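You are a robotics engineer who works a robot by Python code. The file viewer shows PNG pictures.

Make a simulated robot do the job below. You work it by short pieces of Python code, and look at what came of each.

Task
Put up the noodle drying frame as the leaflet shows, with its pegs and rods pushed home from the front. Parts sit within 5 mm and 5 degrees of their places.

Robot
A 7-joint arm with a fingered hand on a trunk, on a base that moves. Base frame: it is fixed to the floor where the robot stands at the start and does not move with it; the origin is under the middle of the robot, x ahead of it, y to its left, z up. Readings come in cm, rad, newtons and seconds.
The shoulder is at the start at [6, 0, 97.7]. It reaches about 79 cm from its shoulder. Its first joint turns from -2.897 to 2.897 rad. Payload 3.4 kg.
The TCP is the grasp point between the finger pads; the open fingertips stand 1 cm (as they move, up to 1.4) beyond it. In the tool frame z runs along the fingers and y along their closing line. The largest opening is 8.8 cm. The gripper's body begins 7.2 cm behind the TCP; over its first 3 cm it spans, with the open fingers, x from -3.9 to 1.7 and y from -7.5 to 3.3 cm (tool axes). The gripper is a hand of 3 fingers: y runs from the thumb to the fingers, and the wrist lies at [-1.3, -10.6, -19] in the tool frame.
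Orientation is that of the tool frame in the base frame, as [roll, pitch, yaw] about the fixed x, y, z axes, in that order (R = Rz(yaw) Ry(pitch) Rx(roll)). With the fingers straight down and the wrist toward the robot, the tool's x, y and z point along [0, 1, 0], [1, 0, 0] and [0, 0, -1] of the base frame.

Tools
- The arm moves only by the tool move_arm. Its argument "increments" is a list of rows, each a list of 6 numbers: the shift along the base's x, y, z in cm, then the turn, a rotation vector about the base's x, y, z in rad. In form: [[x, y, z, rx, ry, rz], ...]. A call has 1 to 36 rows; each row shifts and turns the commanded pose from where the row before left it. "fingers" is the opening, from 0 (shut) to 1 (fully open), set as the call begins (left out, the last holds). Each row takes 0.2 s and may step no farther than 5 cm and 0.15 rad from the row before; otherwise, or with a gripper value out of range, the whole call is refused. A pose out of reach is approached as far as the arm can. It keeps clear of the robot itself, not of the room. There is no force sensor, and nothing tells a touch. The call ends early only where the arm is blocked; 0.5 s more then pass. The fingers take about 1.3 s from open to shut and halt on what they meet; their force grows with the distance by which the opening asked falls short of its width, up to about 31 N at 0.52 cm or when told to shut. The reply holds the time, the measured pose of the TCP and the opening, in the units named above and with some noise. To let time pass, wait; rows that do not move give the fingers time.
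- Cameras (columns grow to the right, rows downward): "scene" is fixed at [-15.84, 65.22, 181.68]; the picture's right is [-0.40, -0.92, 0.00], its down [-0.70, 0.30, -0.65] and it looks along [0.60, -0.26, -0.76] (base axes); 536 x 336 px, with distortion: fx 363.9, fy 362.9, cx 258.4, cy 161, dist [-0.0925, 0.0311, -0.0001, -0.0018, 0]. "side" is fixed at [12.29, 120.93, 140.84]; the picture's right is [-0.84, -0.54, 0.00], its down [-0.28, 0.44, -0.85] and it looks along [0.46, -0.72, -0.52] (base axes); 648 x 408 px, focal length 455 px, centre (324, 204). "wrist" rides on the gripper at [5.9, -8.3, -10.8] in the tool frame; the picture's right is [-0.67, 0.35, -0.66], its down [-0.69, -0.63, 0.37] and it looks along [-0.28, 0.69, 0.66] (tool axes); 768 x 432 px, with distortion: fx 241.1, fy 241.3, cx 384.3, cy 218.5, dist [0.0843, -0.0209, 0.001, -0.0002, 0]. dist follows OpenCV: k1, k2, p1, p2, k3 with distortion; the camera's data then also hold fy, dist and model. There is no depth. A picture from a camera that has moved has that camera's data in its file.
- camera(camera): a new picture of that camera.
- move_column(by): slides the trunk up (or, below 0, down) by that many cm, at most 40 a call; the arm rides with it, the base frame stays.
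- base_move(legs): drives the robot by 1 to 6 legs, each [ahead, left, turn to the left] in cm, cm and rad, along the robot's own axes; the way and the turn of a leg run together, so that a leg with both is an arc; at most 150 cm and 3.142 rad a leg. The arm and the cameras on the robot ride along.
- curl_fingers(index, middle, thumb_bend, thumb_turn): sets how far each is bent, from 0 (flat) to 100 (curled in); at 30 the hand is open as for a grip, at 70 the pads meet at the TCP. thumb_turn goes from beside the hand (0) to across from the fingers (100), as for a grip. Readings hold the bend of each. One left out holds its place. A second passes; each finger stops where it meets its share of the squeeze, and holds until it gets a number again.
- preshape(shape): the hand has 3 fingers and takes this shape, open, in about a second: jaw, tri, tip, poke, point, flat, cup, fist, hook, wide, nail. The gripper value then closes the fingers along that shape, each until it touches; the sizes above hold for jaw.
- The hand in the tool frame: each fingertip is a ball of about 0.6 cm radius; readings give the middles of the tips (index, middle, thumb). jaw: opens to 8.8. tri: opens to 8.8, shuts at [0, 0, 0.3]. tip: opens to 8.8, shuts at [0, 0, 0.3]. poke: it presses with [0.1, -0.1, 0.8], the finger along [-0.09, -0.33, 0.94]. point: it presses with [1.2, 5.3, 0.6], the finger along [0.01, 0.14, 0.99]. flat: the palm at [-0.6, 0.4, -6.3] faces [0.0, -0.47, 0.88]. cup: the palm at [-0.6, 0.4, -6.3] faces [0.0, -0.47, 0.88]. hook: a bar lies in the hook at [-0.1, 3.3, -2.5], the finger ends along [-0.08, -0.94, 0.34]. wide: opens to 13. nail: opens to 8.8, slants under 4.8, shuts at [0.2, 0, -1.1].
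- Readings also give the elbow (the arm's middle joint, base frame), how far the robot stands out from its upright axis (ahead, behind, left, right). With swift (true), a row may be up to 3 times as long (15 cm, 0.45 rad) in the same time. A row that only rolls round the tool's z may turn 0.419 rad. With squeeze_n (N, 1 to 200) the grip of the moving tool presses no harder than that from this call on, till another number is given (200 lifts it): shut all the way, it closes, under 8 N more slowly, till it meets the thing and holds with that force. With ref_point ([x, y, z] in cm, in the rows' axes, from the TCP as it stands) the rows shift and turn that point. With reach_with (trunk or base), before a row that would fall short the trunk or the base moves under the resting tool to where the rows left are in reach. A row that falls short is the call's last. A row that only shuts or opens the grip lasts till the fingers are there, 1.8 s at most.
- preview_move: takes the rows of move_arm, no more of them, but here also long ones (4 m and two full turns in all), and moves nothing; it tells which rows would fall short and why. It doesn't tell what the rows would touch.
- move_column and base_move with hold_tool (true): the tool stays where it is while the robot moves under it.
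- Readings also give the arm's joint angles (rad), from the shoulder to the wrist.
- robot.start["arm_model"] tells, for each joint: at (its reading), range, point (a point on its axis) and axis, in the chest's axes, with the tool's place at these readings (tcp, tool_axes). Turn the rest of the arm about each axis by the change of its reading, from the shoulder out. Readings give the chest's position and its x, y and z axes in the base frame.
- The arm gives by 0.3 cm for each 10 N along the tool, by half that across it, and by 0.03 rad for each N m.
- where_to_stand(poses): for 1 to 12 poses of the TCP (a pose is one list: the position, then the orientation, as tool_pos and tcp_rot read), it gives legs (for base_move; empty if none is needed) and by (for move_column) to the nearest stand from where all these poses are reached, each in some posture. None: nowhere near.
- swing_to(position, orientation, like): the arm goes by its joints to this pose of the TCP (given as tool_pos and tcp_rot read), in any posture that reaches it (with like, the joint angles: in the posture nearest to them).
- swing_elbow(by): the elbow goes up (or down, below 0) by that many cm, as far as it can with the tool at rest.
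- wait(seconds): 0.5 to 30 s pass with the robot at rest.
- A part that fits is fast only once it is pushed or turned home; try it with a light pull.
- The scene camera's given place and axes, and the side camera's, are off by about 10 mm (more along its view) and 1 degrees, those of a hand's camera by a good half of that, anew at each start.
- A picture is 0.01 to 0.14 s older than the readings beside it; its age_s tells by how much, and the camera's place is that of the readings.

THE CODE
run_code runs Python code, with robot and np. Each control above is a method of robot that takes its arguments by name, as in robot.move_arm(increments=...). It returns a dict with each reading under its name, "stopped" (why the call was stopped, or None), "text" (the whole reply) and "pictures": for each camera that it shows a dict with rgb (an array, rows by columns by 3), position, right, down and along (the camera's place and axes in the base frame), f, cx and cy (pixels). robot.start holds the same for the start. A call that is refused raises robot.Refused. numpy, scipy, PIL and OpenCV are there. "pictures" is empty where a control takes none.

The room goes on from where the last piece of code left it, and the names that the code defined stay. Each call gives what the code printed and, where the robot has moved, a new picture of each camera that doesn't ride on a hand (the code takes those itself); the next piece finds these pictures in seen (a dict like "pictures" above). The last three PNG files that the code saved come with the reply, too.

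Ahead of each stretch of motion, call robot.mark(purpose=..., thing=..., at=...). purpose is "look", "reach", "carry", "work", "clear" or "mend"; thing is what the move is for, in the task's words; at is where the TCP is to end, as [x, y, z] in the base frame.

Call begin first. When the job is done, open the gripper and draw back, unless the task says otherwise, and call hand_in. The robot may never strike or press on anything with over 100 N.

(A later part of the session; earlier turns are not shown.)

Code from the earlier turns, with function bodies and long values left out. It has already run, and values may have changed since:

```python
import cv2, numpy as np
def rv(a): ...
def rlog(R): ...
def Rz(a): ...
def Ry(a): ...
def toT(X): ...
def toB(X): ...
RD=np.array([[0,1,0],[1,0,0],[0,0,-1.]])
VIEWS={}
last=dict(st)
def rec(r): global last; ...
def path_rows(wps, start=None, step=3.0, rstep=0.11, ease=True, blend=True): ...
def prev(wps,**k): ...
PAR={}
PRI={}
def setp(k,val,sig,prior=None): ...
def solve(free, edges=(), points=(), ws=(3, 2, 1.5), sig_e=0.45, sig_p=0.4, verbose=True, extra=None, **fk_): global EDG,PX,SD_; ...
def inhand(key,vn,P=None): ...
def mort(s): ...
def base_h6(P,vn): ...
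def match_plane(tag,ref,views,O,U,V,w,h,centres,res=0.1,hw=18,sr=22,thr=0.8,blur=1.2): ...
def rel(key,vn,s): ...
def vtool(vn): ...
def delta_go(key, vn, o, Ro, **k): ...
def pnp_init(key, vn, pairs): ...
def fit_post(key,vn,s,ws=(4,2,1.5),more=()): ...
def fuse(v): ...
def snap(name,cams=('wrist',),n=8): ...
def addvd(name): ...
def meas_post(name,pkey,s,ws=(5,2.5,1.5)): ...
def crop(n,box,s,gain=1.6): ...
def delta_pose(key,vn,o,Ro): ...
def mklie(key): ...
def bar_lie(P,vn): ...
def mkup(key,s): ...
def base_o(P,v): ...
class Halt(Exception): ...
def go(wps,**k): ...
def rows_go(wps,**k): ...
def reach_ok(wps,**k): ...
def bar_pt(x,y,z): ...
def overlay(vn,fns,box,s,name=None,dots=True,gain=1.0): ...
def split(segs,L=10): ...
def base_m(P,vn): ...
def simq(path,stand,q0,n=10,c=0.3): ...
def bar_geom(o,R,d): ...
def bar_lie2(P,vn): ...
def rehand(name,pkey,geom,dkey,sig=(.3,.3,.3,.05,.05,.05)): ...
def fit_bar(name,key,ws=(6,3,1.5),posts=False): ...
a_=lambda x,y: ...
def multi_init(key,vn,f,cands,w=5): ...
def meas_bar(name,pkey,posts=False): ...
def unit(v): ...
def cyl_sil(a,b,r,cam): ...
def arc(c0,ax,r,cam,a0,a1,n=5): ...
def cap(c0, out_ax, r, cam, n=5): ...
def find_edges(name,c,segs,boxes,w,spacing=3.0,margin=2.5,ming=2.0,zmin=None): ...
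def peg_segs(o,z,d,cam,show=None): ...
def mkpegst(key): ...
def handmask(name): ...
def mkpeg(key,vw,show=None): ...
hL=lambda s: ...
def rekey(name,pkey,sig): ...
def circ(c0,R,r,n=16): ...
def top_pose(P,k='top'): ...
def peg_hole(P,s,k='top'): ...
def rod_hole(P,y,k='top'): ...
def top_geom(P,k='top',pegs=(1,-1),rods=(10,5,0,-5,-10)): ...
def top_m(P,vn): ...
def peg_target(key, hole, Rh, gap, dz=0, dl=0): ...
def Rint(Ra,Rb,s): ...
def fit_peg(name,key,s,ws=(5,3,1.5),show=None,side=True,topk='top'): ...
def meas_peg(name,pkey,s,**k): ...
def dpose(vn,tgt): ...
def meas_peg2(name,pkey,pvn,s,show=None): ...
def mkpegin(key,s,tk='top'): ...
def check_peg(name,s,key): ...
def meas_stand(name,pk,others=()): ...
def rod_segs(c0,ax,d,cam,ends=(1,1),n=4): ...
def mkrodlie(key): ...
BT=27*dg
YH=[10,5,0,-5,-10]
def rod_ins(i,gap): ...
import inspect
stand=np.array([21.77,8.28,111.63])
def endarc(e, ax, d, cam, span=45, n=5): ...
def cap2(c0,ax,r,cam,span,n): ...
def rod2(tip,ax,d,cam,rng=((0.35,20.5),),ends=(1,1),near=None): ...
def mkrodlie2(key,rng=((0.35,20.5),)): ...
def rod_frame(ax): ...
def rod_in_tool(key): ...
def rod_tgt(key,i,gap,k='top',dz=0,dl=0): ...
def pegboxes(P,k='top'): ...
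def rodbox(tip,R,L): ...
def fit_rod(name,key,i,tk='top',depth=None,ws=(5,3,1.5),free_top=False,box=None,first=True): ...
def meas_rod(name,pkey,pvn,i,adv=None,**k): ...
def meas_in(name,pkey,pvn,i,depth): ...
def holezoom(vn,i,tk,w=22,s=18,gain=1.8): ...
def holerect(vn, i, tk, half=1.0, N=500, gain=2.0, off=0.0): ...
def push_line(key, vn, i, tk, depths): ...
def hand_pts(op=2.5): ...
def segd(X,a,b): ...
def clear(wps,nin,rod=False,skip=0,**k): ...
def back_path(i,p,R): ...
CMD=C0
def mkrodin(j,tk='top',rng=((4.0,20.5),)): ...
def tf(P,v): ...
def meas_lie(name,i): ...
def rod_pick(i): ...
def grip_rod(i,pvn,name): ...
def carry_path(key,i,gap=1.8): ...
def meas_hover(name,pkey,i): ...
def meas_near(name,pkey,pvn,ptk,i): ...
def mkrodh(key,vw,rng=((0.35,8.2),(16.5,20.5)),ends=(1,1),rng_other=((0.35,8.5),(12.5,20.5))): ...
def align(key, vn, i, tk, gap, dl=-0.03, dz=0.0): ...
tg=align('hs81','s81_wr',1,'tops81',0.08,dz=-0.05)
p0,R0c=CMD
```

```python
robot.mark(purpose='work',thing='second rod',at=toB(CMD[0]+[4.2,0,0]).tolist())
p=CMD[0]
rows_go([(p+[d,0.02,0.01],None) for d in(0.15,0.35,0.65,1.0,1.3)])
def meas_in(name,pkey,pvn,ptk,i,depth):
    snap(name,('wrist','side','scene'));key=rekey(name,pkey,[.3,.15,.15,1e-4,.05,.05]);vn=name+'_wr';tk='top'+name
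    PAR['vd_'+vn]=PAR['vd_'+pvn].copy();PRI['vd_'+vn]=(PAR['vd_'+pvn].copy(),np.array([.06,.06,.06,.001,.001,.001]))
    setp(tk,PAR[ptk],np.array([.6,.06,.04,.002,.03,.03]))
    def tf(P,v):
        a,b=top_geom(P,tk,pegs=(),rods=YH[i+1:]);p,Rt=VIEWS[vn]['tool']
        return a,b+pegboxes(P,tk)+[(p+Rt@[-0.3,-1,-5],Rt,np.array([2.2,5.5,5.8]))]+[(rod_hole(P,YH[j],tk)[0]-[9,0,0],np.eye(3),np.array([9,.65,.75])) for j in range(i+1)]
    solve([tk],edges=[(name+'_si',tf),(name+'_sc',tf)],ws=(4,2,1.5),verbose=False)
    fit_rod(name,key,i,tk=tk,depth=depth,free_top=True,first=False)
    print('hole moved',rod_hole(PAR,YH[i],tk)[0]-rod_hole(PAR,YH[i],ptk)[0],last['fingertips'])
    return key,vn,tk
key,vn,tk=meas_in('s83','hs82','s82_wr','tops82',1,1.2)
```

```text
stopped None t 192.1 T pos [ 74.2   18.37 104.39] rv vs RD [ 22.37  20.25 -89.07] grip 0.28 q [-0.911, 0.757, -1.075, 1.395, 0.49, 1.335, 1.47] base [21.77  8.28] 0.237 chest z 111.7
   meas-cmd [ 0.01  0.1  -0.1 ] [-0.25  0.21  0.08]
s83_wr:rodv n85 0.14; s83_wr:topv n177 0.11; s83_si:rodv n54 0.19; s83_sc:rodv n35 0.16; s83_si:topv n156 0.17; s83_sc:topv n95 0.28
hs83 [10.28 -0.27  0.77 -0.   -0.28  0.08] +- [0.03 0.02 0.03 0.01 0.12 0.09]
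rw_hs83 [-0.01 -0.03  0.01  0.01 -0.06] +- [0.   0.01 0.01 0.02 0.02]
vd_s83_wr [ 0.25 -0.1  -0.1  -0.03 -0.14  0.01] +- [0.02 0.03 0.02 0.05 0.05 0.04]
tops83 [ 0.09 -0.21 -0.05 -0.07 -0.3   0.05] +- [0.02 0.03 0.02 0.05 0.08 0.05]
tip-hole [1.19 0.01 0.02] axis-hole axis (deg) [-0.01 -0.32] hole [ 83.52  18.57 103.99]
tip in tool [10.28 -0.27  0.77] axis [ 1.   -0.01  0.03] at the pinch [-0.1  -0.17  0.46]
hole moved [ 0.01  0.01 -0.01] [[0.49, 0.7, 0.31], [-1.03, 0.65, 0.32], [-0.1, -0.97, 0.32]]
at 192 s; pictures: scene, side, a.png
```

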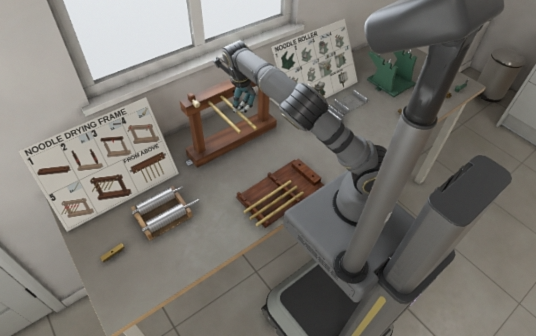

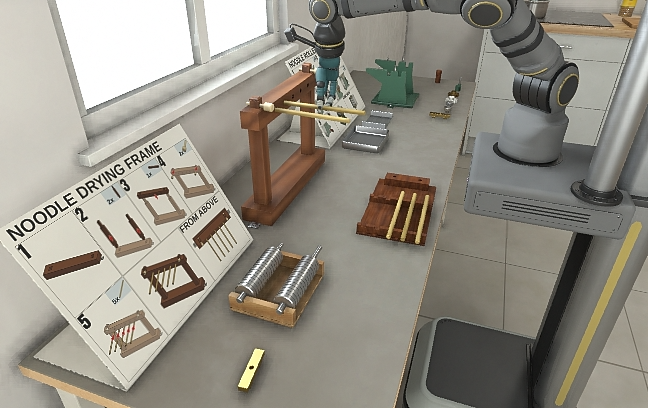

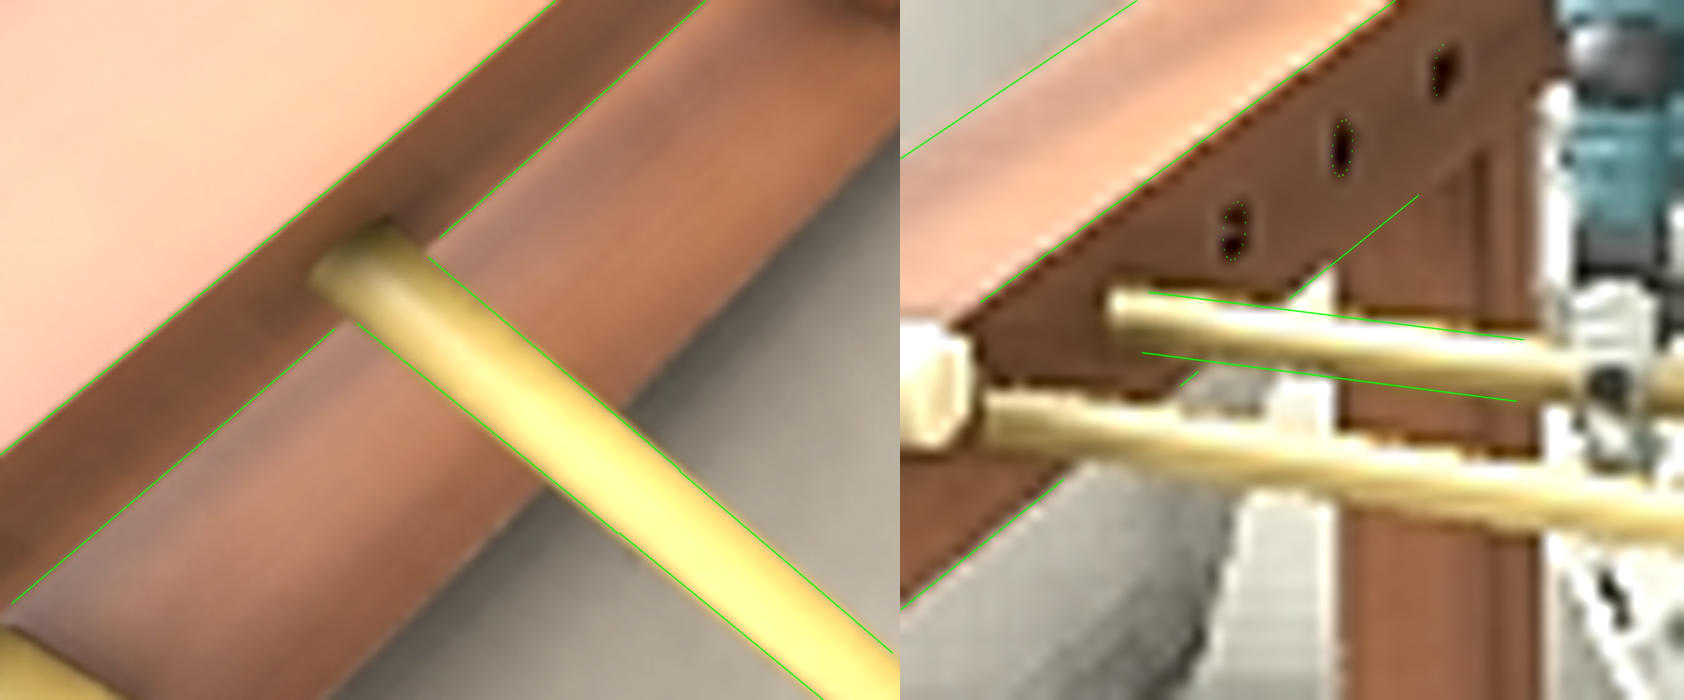

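```python
def push_home(key,vn,i,tk,end=4.22):
    o,R=inhand(key,vn);h,Rh=rod_hole(PAR,YH[i],tk);d0=(o-h)@Rh[:,0]
    ds=[d for d in(1.6,2.2,2.8,3.3,3.65,3.95,end) if d>d0+0.25]
    P_=push_line(key,vn,i,tk,ds);rows_go([(p+[0,0,0.04+0.2*max(0,d-3.5)],None) for p,d in zip(P_,ds)])
push_home('hs83','s83_wr',1,'tops83')
key,vn,tk=meas_in('s84','hs83','s83_wr','tops83',1,3.5)
```

```text
stopped None t 193.8 T pos [ 76.99  18.46 104.48] rv vs RD [ 22.32  20.14 -89.26] grip 0.28 q [-0.78, 0.848, -1.021, 1.203, 0.529, 1.407, 1.48] base [21.77  8.28] 0.237 chest z 111.7
   meas-cmd [-0.23  0.21 -0.14] [-0.36  0.22 -0.09]
s84_wr:rodv n85 0.15; s84_wr:topv n212 0.25; s84_si:rodv n51 0.23; s84_sc:rodv n29 0.28; s84_si:topv n114 0.15; s84_sc:topv n83 0.38
hs84 [10.23 -0.21  0.83 -0.   -0.28  0.15] +- [0.04 0.03 0.04 0.01 0.15 0.11]
rw_hs84 [-0.01 -0.03  0.01  0.01 -0.06] +- [0.01 0.01 0.01 0.02 0.03]
vd_s84_wr [ 0.22 -0.24 -0.09 -0.05 -0.14  0.01] +- [0.02 0.03 0.02 0.05 0.05 0.05]
tops84 [ 0.65 -0.18 -0.02 -0.05  0.96 -0.07] +- [0.02 0.03 0.02 0.06 0.08 0.05]
tip-hole [ 3.36 -0.05 -0.05] axis-hole axis (deg) [0.04 0.66] hole [ 84.13  18.6  104.07]
tip in tool [10.23 -0.21  0.83] axis [ 1.   -0.01  0.03] at the pinch [-0.1  -0.14  0.47]
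hole moved [0.61 0.04 0.08] [[0.49, 0.7, 0.31], [-0.92, 0.8, 0.46], [-0.1, -0.97, 0.32]]
at 194 s; pictures: scene, side, a.png
```

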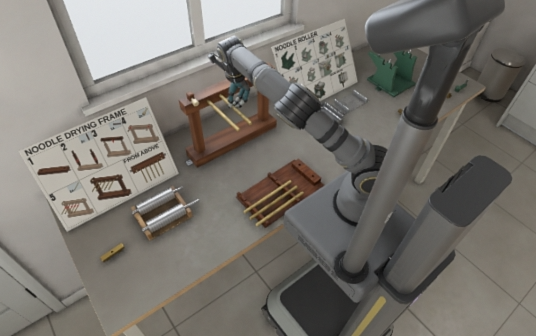

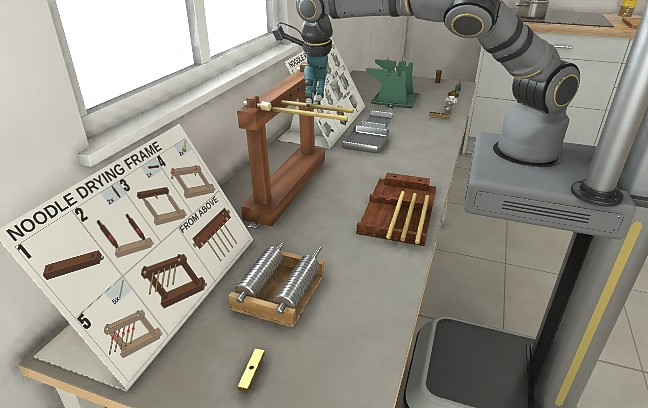

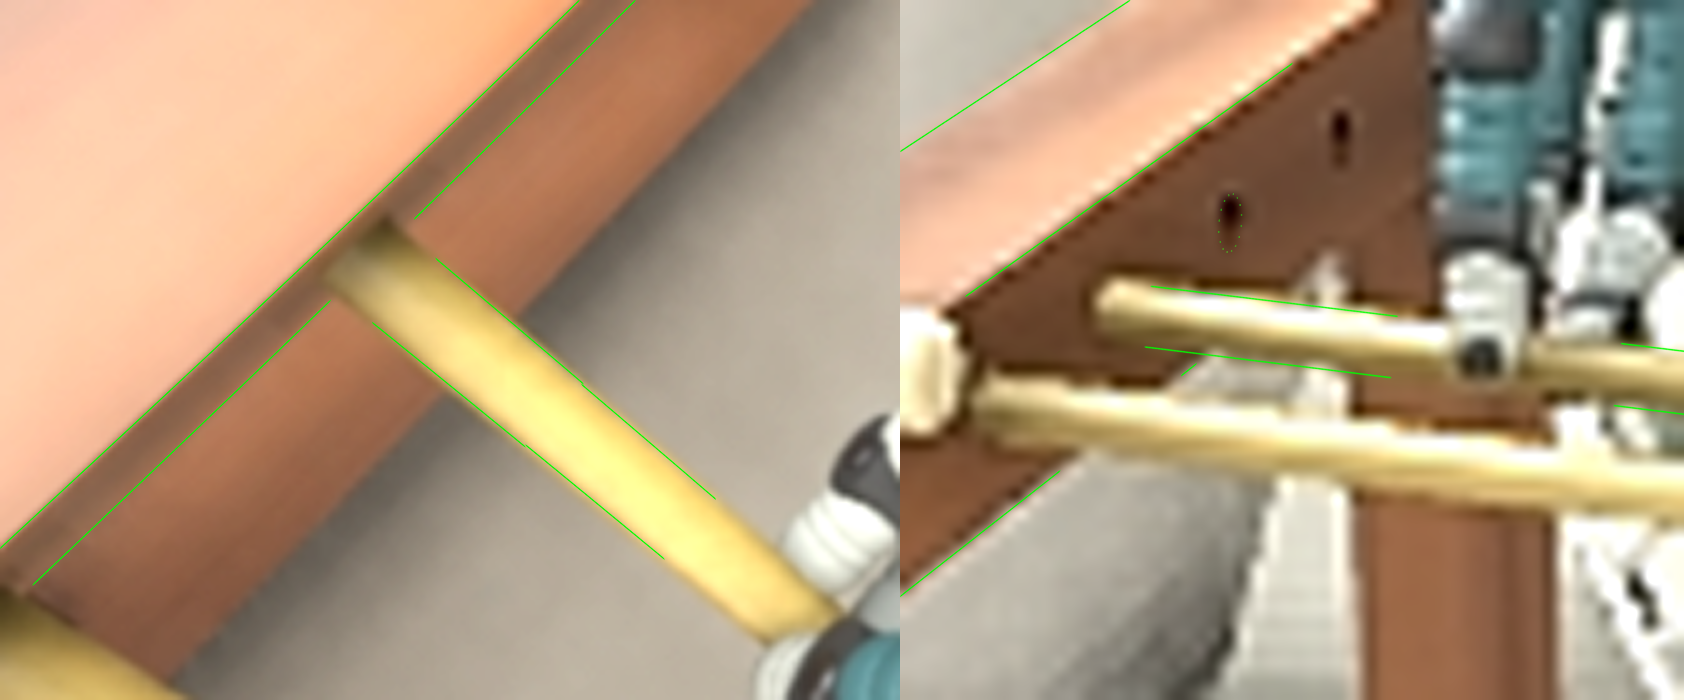

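```python
for nm in('s73','s74'): fit_rod(nm,'h'+nm,0,tk='top'+nm,depth=3.5,free_top=True,first=False)
def fit_inst(name,tk,js,wr=None,show=True):
    # installed rods from the fixed cameras (and the wrist where given)
    ed=[];free=[]
    for j in js:
        setp(f'in{j}',[3.4,0,0.0,0,0],np.array([.5,.03,.04,.05,.05]));free.append(f'in{j}')
        f=mkrodin(j,tk,((4,20.5),))
        ed+=[(name+'_si',f),(name+'_sc',f)]+([(name+'_wr',f)] if wr else [])
    solve(free,edges=ed,ws=(3,2,1.5),margin=1.0,spacing=2,verbose=2)
fit_inst('s84','tops84',[0,1])
```

```text
s73_wr:rodv n86 0.20; s73_wr:topv n233 0.27; s73_si:rodv n53 0.18; s73_sc:rodv n31 0.17; s73_si:topv n98 0.13; s73_sc:topv n98 0.52
hs73 [10.11 -0.36  0.06 -0.   -0.86 -0.27] +- [0.03 0.03 0.04 0.01 0.14 0.1 ]
rw_hs73 [-0.01 -0.03 -0.    0.01 -0.05] +- [0.   0.01 0.01 0.01 0.03]
vd_s73_wr [ 0.2  -0.15 -0.04 -0.04 -0.45 -0.  ] +- [0.02 0.03 0.02 0.05 0.05 0.05]
tops73 [ 0.64 -0.16  0.01 -0.13  0.78 -0.13] +- [0.02 0.03 0.02 0.05 0.08 0.05]
tip-hole [ 3.47 -0.07 -0.03] axis-hole axis (deg) [-0.02  0.86] hole [ 84.13  23.63 104.07]
tip in tool [10.11 -0.36  0.06] axis [ 1.   -0.02  0.01] at the pinch [-0.1  -0.17 -0.05]
s74_wr:rodv n87 0.18; s74_wr:topv n244 0.28; s74_si:rodv n52 0.22; s74_sc:rodv n31 0.30; s74_si:topv n92 0.16; s74_sc:topv n97 0.61
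hs74 [ 9.94 -0.35  0.07 -0.   -0.26 -0.1 ] +- [0.03 0.03 0.04 0.01 0.13 0.1 ]
rw_hs74 [-0.01 -0.03 -0.    0.   -0.04] +- [0.01 0.01 0.01 0.01 0.03]
vd_s74_wr [ 0.22 -0.15 -0.12 -0.04 -0.44  0.02] +- [0.02 0.03 0.02 0.05 0.05 0.05]
tops74 [ 0.64 -0.11  0.01 -0.07  0.77 -0.12] +- [0.02 0.03 0.02 0.05 0.08 0.05]
tip-hole [ 3.46 -0.06 -0.03] axis-hole axis (deg) [0.17 0.43] hole [ 84.14  23.68 104.09]
tip in tool [ 9.94 -0.35  0.07] axis [ 1.   -0.02  0.02] at the pinch [-0.1  -0.15 -0.1 ]
s84_si:in0 n69 0.18; s84_sc:in0 n39 0.29; s84_si:in1 n62 0.21; s84_sc:in1 n37 0.57
in0 [ 3.39  0.02  0.02 -0.04  0.  ] +- [0.06 0.   0.   0.04 0.03]
in1 [ 3.39  0.    0.01  0.   -0.01] +- [0.06 0.01 0.   0.04 0.03]
at 194 s; pictures: a.png
```

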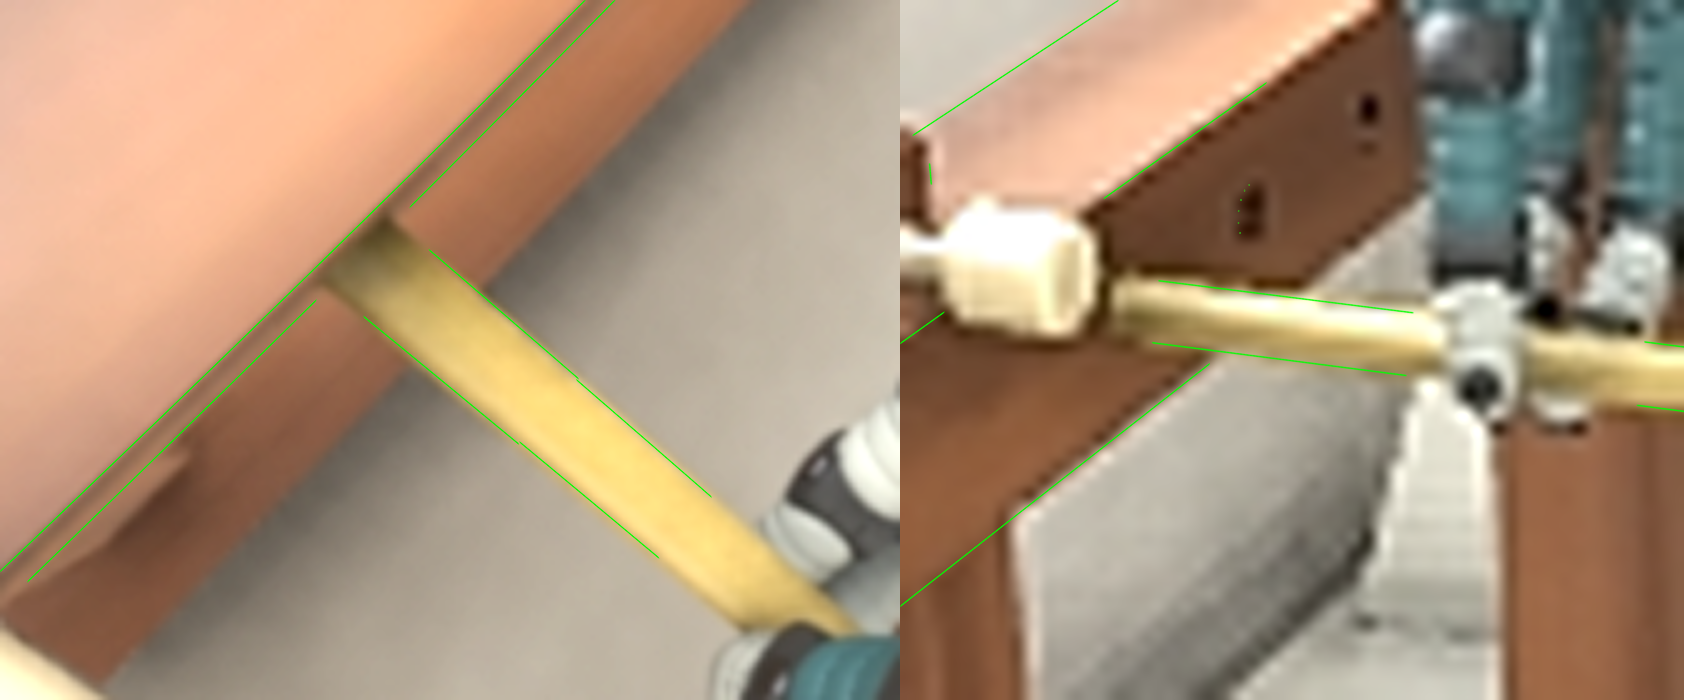

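```python
NAMES=['first rod','second rod','third rod','fourth rod','fifth rod']
def release(i):
    robot.mark(purpose='clear',thing=NAMES[i],at=toB(CMD[0]+[-0.7,-1.4,2.8]).tolist())
    p=CMD[0]
    rows_go([(p+[-0.3,-0.02,-0.04],None),(p+[-0.55,-0.04,-0.09],None),(p+[-0.7,-0.05,-0.12],None)])
    rows_go([CMD],fingers=0.28)
C0=list(CMD);CMD=[CMD[0]-[0.7,0.05,0.12],CMD[1]]
w=back_path(2,*CMD);clear(w,2,step=3,rstep=.14);CMD=C0
reach_ok(w,step=3,rstep=.14)
release(1)
w=back_path(2,*CMD);reach_ok(w,step=3,rstep=.14)
robot.mark(purpose='reach',thing='third rod',at=toB(rod_pick(2)[0]).tolist())
go(w,step=3,rstep=.14)
vn=meas_lie('s85',2)
```

```text
clearance by row [(np.float64(0.7), 16), (np.float64(1.8), 16), (np.float64(3.3), 8), (np.float64(3.2), 0), (np.float64(2.8), 0), (np.float64(2.5), 0), (np.float64(2.3), 0), (np.float64(2.0), 0), (np.float64(2.0), 1), (np.float64(1.7), 2), (np.float64(1.0), 4), (np.float64(0.8), 4), (np.float64(1.1), 4), (np.float64(1.8), 5), (np.float64(2.0), 28), (np.float64(2.7), 24), (np.float64(4.5), 24), (np.float64(6.3), 30), (np.float64(6.1), 31), (np.float64(5.9), 31)]
20 rows; every row is in reach
stopped None t 194.7 T pos [ 76.57  18.34 104.35] rv vs RD [ 22.42  20.29 -89.06] grip 0.28 q [-0.805, 0.829, -1.028, 1.246, 0.522, 1.386, 1.475] base [21.78  8.27] 0.237 chest z 111.7
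   meas-cmd [ 0.05  0.13 -0.15] [-0.19  0.21  0.09]
stopped None t 196.0 T pos [ 76.57  18.35 104.35] rv vs RD [ 22.42  20.29 -89.06] grip 2.25 q [-0.805, 0.829, -1.028, 1.246, 0.522, 1.386, 1.475] base [21.77  8.28] 0.237 chest z 111.7
   meas-cmd [ 0.05  0.14 -0.15] [-0.19  0.21  0.09]
20 rows; every row is in reach
stopped None t 200.6 T pos [54.66 20.7  83.91] rv vs RD [-0.8  26.55  2.38] grip 2.26 q [-2.642, -0.688, -2.257, 2.344, -1.393, 0.559, 1.482] base [21.77  8.28] 0.237 chest z 111.7
   meas-cmd [-0.02  0.08 -0.13] [-0.21 -0.45  0.08]
s85_wr:rod2 n75 0.19; s85_wr:rod3 n172 0.17; s85_wr:rod4 n172 0.18; s85_si:rod2 n38 0.20; s85_si:rod3 n38 0.17; s85_si:rod4 n38 0.22; s85_sc:rod2 n46 0.23; s85_sc:rod3 n46 0.22; s85_sc:rod4 n46 0.16
rod2 [54.15 20.52 80.65  0.04] +- [0.01 0.03 0.02 0.  ]
rod3 [50.99 20.37 80.65  0.05] +- [0.01 0.03 0.01 0.  ]
rod4 [47.81 20.23 80.63  0.05] +- [0.01 0.03 0.02 0.  ]
vd_s85_wr [-0.   -0.06  0.1   0.04 -0.    0.05] +- [0.01 0.03 0.02 0.1  0.11 0.07]
rod centre in tool [-0.07  1.03  3.21]
at 201 s; pictures: scene, side, a.png
```

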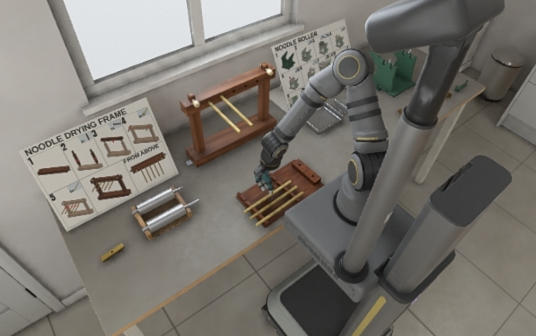

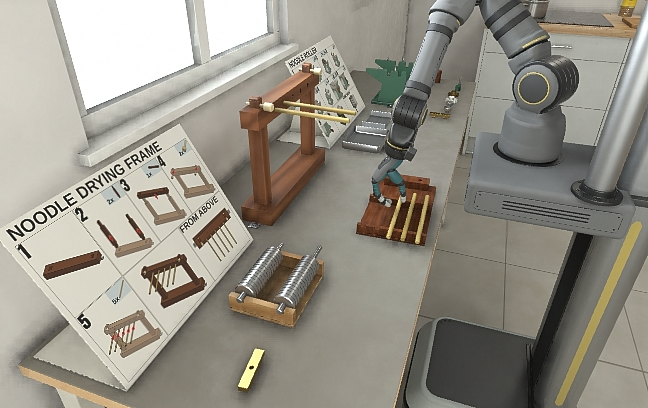

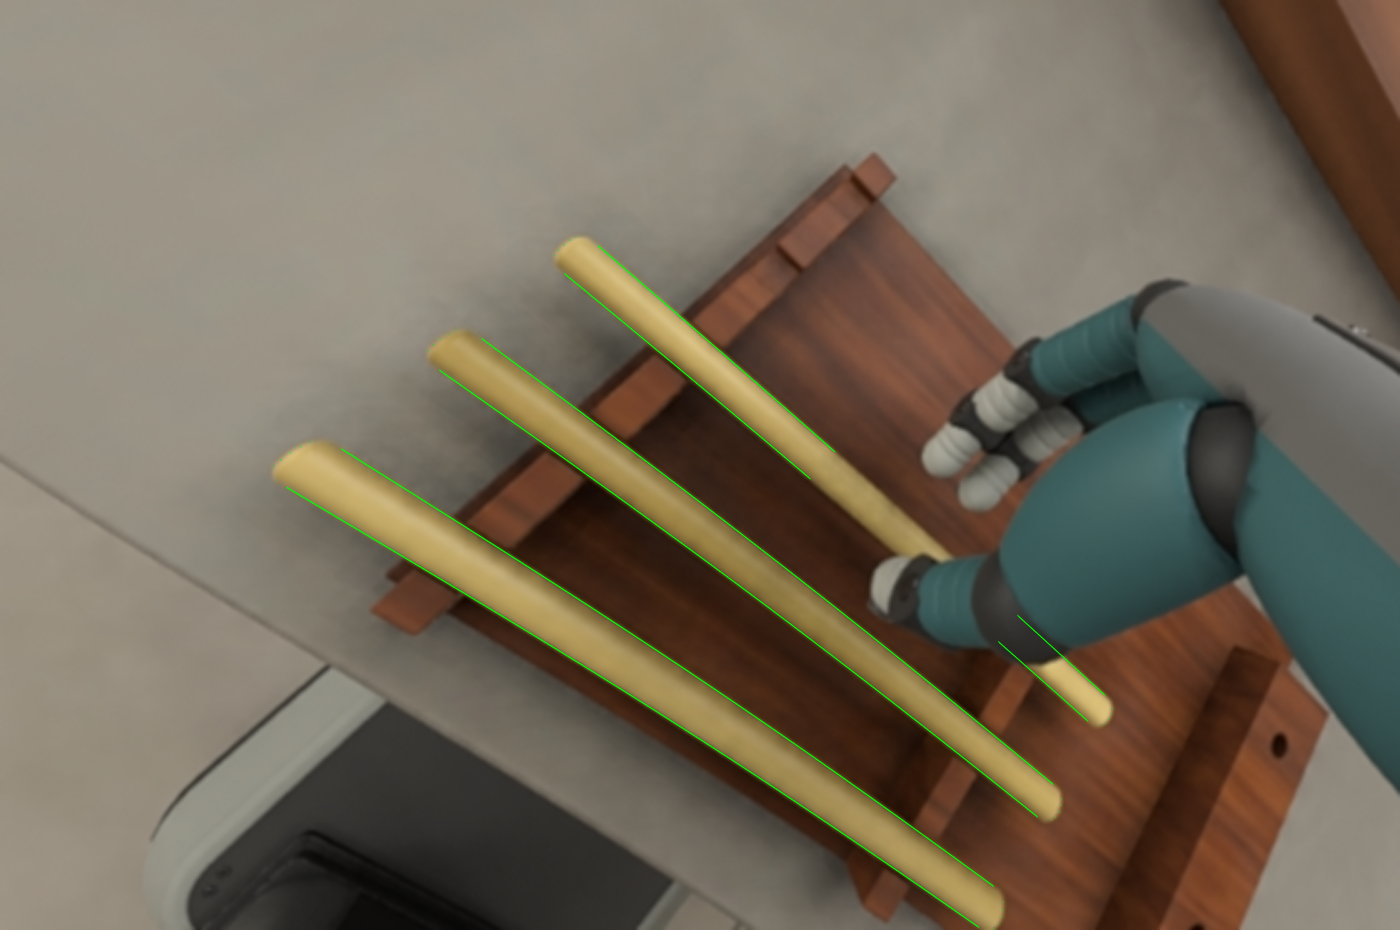

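```python
def check_frame(name,n,base='tops83'):
    tk='top'+name;setp(tk,PAR[base],np.array([.6,.06,.04,.002,.03,.03]))
    def tf(P,v):
        a,b=top_geom(P,tk,pegs=(),rods=YH[n:]);return a,b+pegboxes(P,tk)+[(rod_hole(P,YH[j],tk)[0]-[9,0,0],np.eye(3),np.array([9,.65,.75])) for j in range(n)]
    solve([tk],edges=[(name+'_si',tf),(name+'_sc',tf)],ws=(4,2,1.5),verbose=1)
    fit_inst(name,tk,range(n))
check_frame('s85',2)
print(last['elbow'])
C0=list(CMD);CMD=list(rod_pick(2));w=carry_path('hs83',2);CMD=C0
w=[rod_pick(2)]+w
r=prev(w+[(w[-1][0]+[6.3,0,0],None)],step=2.8,rstep=.14);print(r)
_=simq([w[0],w[2],w[3],w[4],w[6],(w[6][0]+[6,0,0],w[6][1])],stand,last['joint angles'])
```

```text
s85_si:tf n115 0.19; s85_sc:tf n126 0.17
tops85 [ 0.14 -0.2  -0.05 -0.05 -0.41 -0.05] +- [0.03 0.03 0.02 0.07 0.4  0.08]
s85_si:in0 n70 0.18; s85_sc:in0 n41 0.26; s85_si:in1 n60 0.13; s85_sc:in1 n39 0.36
in0 [ 3.46  0.02  0.02 -0.03  0.01] +- [0.05 0.   0.   0.04 0.03]
in1 [ 3.52  0.01  0.01 -0.02 -0.01] +- [0.06 0.01 0.   0.04 0.03]
[43.39, 12.83, 130.53]
23 rows; every row is in reach
{'stopped': None, 'text': 'every row is in reach\nfingertips at the last pose, as now bent (base frame): [[73.5, 29.3, 103.0], [72.1, 29.1, 102.9], [72.3, 32.4, 104.6]]', 'every row is in reach': '', 'fingertips at the last pose, as now bent (base frame)': [[73.5, 29.3, 103.0], [72.1, 29.1, 102.9], [72.3, 32.4, 104.6]], 'pictures': {}}
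   [54.36 20.62 80.83] q [-2.45 -1.12 -2.07  2.32 -1.76  0.9   1.59] err 0.00 elbow [ 48.38  -4.94 121.54]
   [55.18 19.18 89.  ] q [-2.28 -0.76 -1.85  2.39 -1.31  0.86  1.74] err 0.00 elbow [ 42.55  -3.81 129.87]
   [56.   14.83 98.  ] q [-1.02 -0.1  -0.75  2.37 -0.33  0.83  1.77] err 0.00 elbow [ 29.86   6.91 137.82]
   [ 58.5   13.19 103.  ] q [-0.39 -0.1  -0.18  2.21 -0.23  1.04  1.92] err 0.00 elbow [ 28.88   7.86 137.91]
   [ 71.4   13.39 104.2 ] q [-0.55  0.38 -0.49  1.63  0.    1.16  1.68] err 0.00 elbow [ 39.42  13.27 134.67]
   [ 77.4   13.39 104.2 ] q [-0.57  0.68 -0.69  1.28  0.24  1.28  1.53] err 0.00 elbow [ 44.52  16.17 130.3 ]
at 201 s; pictures: scene, side
```

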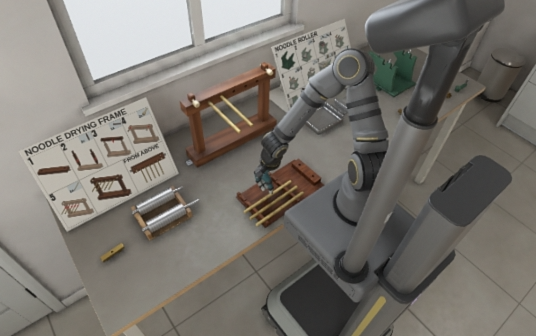

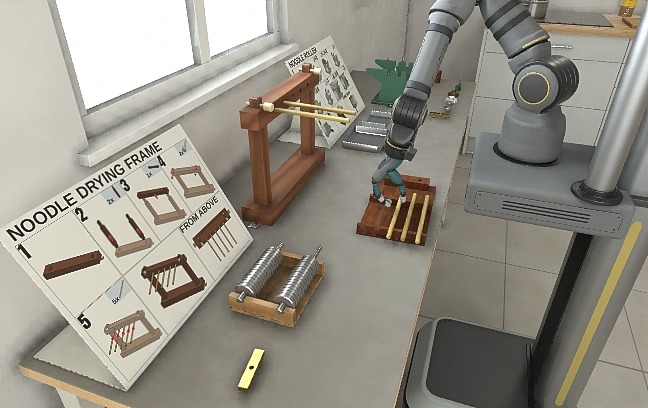

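```python
def rod_pick(i):
    x=PAR[f'rod{i}'];R=Rz(x[3])@Ry(BT)@RD;return x[:3]-R@[-0.1,-0.1,0.1],R
exec(inspect.getsource(grip_rod).replace('squeeze_n=12','squeeze_n=10'))
def clearmin(wps,nin,rod=False,skip=0,**k):
    rows,_=path_rows(wps,**k);p,R=CMD;X0,r0=hand_pts();out=[]
    if rod: X0=np.r_[X0,np.c_[np.linspace(-10.6,10.2,22),np.zeros((22,2))]];r0=np.r_[r0,np.full(22,.5)]
    for row in rows:
        best=99
        for s in(.25,.5,.75,1):
            pp=p+s*toT(np.array(row[:3]));RR=rv(s*toT(np.array(row[3:])))@R;X=pp+X0@RR.T
            for i in range(nin):
                h=rod_hole(PAR,YH[i])[0];best=min(best,(segd(X,h,h-[17.4,0,0.4])-r0-0.5).min())
        p,R=pp,RR;out.append(best)
    print('clearance',np.round(out,1))
    if min(out[skip:])<2.0: raise Halt('too close to a set rod')
key=grip_rod(2,'s85_wr','s86')
w=carry_path(key,2);clearmin(w,2,rod=True,step=2.8,rstep=.14);reach_ok(w+[(w[-1][0]+[6.3,0,0],None)],step=2.8,rstep=.14)
```

```text
stopped None t 202.0 T pos [54.37 20.8  80.72] rv vs RD [-0.68 26.96  2.35] grip 2.26 q [-2.611, -0.89, -2.25, 2.314, -1.639, 0.656, 1.621] base [21.77  8.28] 0.237 chest z 111.63
   meas-cmd [ 0.08  0.18 -0.03] [-0.25 -0.49 -0.05]
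stopped None t 203.5 T pos [54.33 20.82 80.72] rv vs RD [-0.68 26.96  2.35] grip 0.32 q [-2.611, -0.89, -2.25, 2.316, -1.641, 0.656, 1.623] base [21.77  8.28] 0.237 chest z 111.63
   meas-cmd [ 0.03  0.2  -0.03] [-0.25 -0.49 -0.05]
s86_wr:hs86 n91 0.21; s86_si:hs86 n39 0.17; s86_sc:hs86 n48 0.25
hs86 [10.11 -0.07  0.16  0.   -0.02 -0.19] +- [0.02 0.03 0.04 0.01 0.14 0.1 ]
tip in tool [10.11 -0.07  0.16] axis [ 1. -0.  0.] at the pinch [-0.1  -0.07  0.14]
[[0.51, 0.83, 0.3], [-0.94, 0.81, 0.42], [-0.06, -0.9, 0.3]]
clearance [5.9 5.9 6.2 6.6 6.6 6.3 5.7 5.5 5.6 5.9 4.4 3.2 3.2 4.  3.5 2.4 2.4 2.3 2.3]
22 rows; every row is in reach
at 203 s; pictures: scene, side, a.png
```

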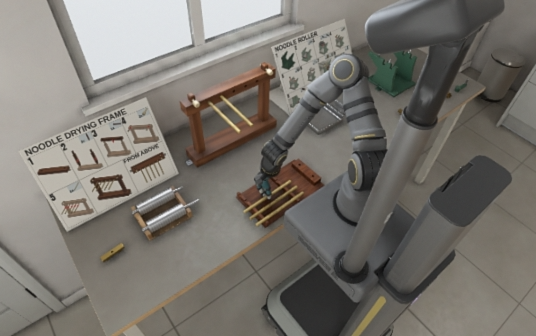

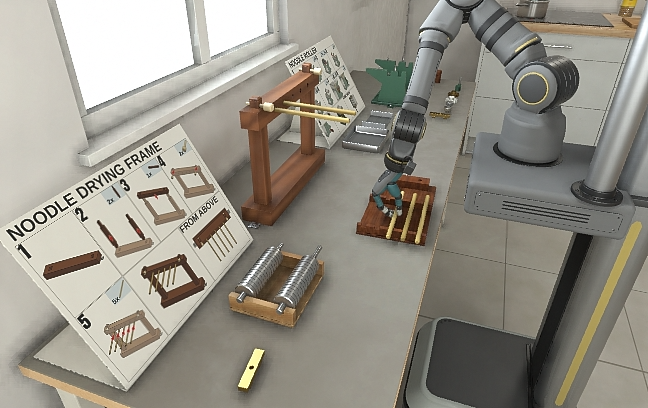

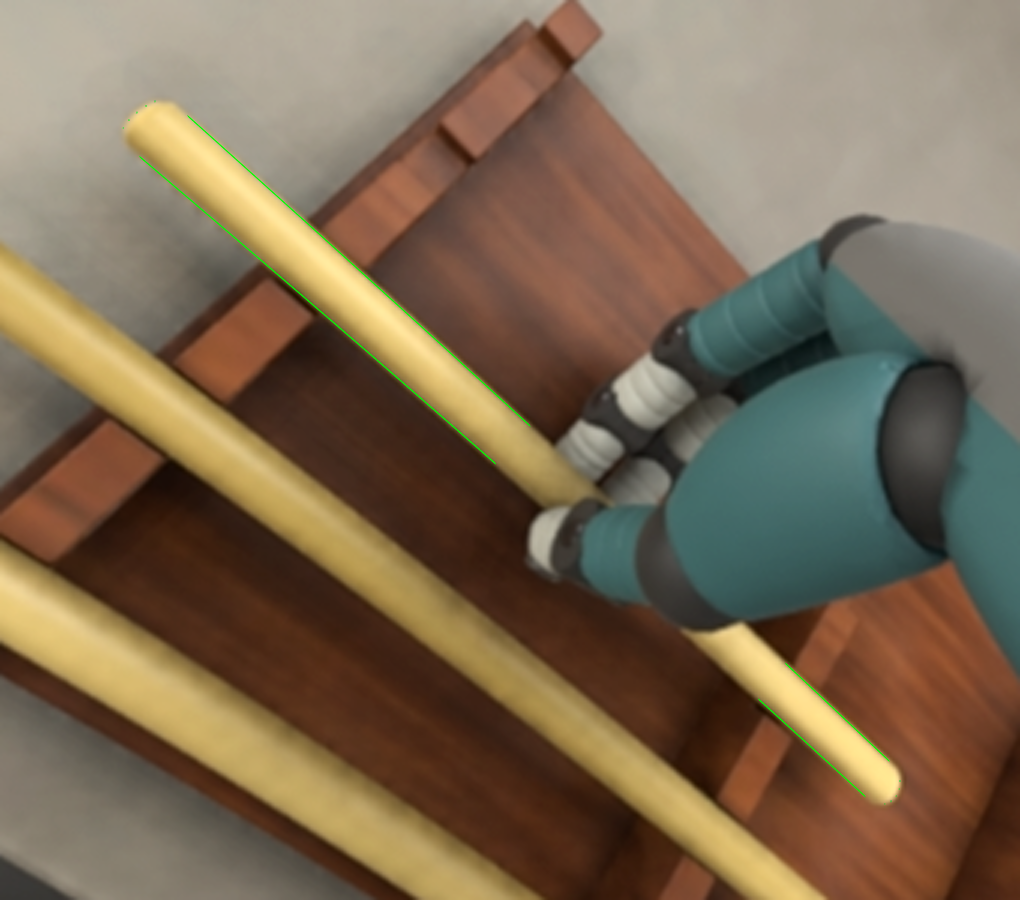

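```python
PAR['top']=PAR['tops83'].copy()
w=carry_path('hs86',2,1.6);clearmin(w,2,rod=True,step=2.8,rstep=.14);reach_ok(w,step=2.8,rstep=.14)
robot.mark(purpose='carry',thing='third rod',at=toB(w[-1][0]+[5.0,0,0]).tolist())
go(w,step=2.8,rstep=.14)
key,vn,tk=meas_hover('s87','hs86',2);print(last['fingertips'])
```

```text
clearance [5.9 6.  6.3 6.6 6.5 6.2 5.7 5.5 5.6 5.9 4.3 3.2 3.2 4.1 3.4 2.5 2.4 2.4 2.3]
19 rows; every row is in reach
stopped None t 207.8 T pos [ 71.66  13.56 103.81] rv vs RD [ 21.12  20.79 -88.1 ] grip 0.23 q [-2.452, -0.686, -1.993, 1.569, -0.798, 1.403, 2.157] base [21.77  8.28] 0.237 chest z 111.78
   meas-cmd [-0.16  0.13 -0.21] [-0.27  0.14  0.08]
s87_wr:rodv n86 0.11; s87_wr:topv n119 0.10; s87_si:rodv n66 0.23; s87_sc:rodv n48 0.11; s87_si:topv n172 0.17; s87_sc:topv n132 0.21
hs87 [10.06 -0.59 -0.62  0.    4.38 -3.02] +- [0.01 0.03 0.03 0.01 0.12 0.09]
rw_hs87 [-0.   -0.02  0.01 -0.01 -0.01] +- [0.   0.   0.01 0.02 0.02]
vd_s87_wr [ 0.31 -0.11 -0.01  0.03 -0.21  0.05] +- [0.02 0.03 0.02 0.09 0.09 0.06]
tops87 [ 0.13 -0.2  -0.04 -0.11 -0.23 -0.05] +- [0.02 0.03 0.02 0.06 0.09 0.06]
tip-hole [-1.51  0.1   0.71] axis-hole axis (deg) [0.96 5.37] hole [ 83.57  13.58 104.01]
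tip in tool [10.06 -0.59 -0.62] axis [ 1.   -0.05 -0.07] at the pinch [-0.1  -0.05  0.14]
[[0.51, 0.83, 0.3], [-0.97, 0.86, 0.47], [-0.13, -0.9, 0.3]]
at 208 s; pictures: scene, side, a.png
```

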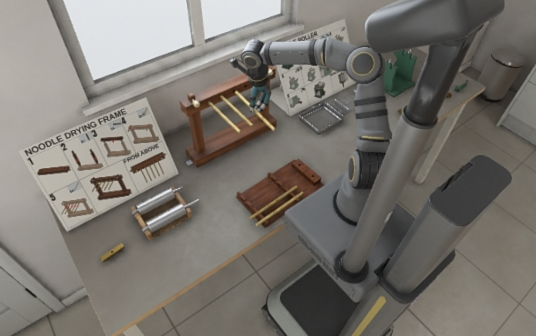

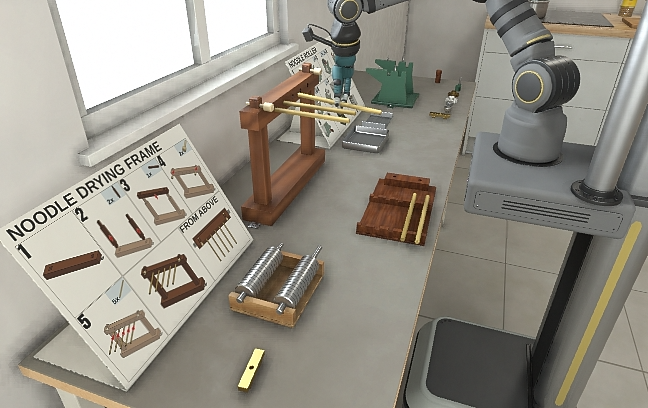

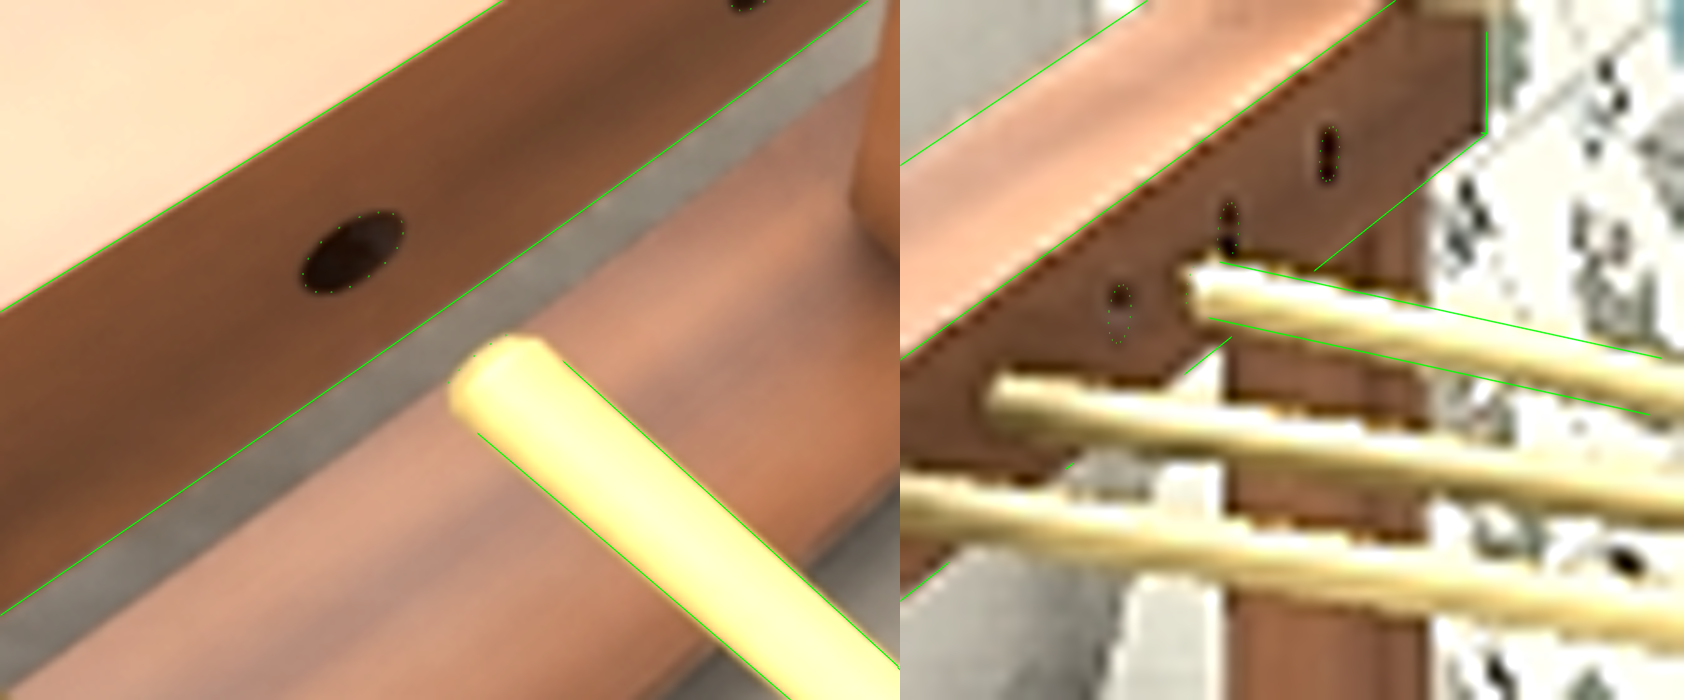

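```python
tg=align('hs87','s87_wr',2,'tops87',0.3,dz=-0.06);print(tg[0]-CMD[0],np.degrees(rlog(tg[1]@CMD[1].T)))
p0,R0c=CMD
rows_go([(p0+(tg[0]-p0)*s,Rint(R0c,tg[1],min(1,s*1.2))) for s in(0.3,0.6,0.85,1.0)])
key,vn,tk=meas_near('s88','hs87','s87_wr','tops87',2)
```

```text
[1.16 0.04 0.17] [ 0.01  5.37 -0.96]
stopped None t 209.0 T pos [ 72.95  13.55 104.04] rv vs RD [ 17.12  24.68 -90.25] grip 0.16 q [-2.571, -0.785, -2.051, 1.379, -0.803, 1.555, 2.119] base [21.77  8.28] 0.237 chest z 111.78
   meas-cmd [-0.04  0.08 -0.16] [-0.45  0.11  0.11]
s88_wr:rodv n89 0.08; s88_wr:topv n132 0.13; s88_si:rodv n67 0.21; s88_sc:rodv n42 0.20; s88_si:topv n171 0.16; s88_sc:topv n122 0.23
hs88 [10.   -0.17 -0.69  0.    0.56  2.42] +- [0.01 0.02 0.03 0.01 0.11 0.08]
rw_hs88 [-0.01 -0.02  0.02 -0.   -0.03] +- [0.   0.   0.01 0.02 0.02]
vd_s88_wr [ 0.28 -0.11 -0.03  0.02 -0.15  0.02] +- [0.02 0.02 0.02 0.07 0.06 0.05]
tops88 [ 0.14 -0.2  -0.04 -0.09 -0.23  0.01] +- [0.02 0.02 0.02 0.05 0.08 0.05]
tip-hole [-0.36 -0.47 -0.15] axis-hole axis (deg) [-2.49 -0.58] hole [ 83.58  13.59 104.01]
tip in tool [10.   -0.17 -0.69] axis [ 1.   -0.01 -0.08] at the pinch [-0.1  -0.06  0.17]
[[0.51, 0.83, 0.3], [-0.9, 0.8, 0.49], [-0.13, -0.9, 0.3]]
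at 209 s; pictures: scene, side, a.png, b.png
```

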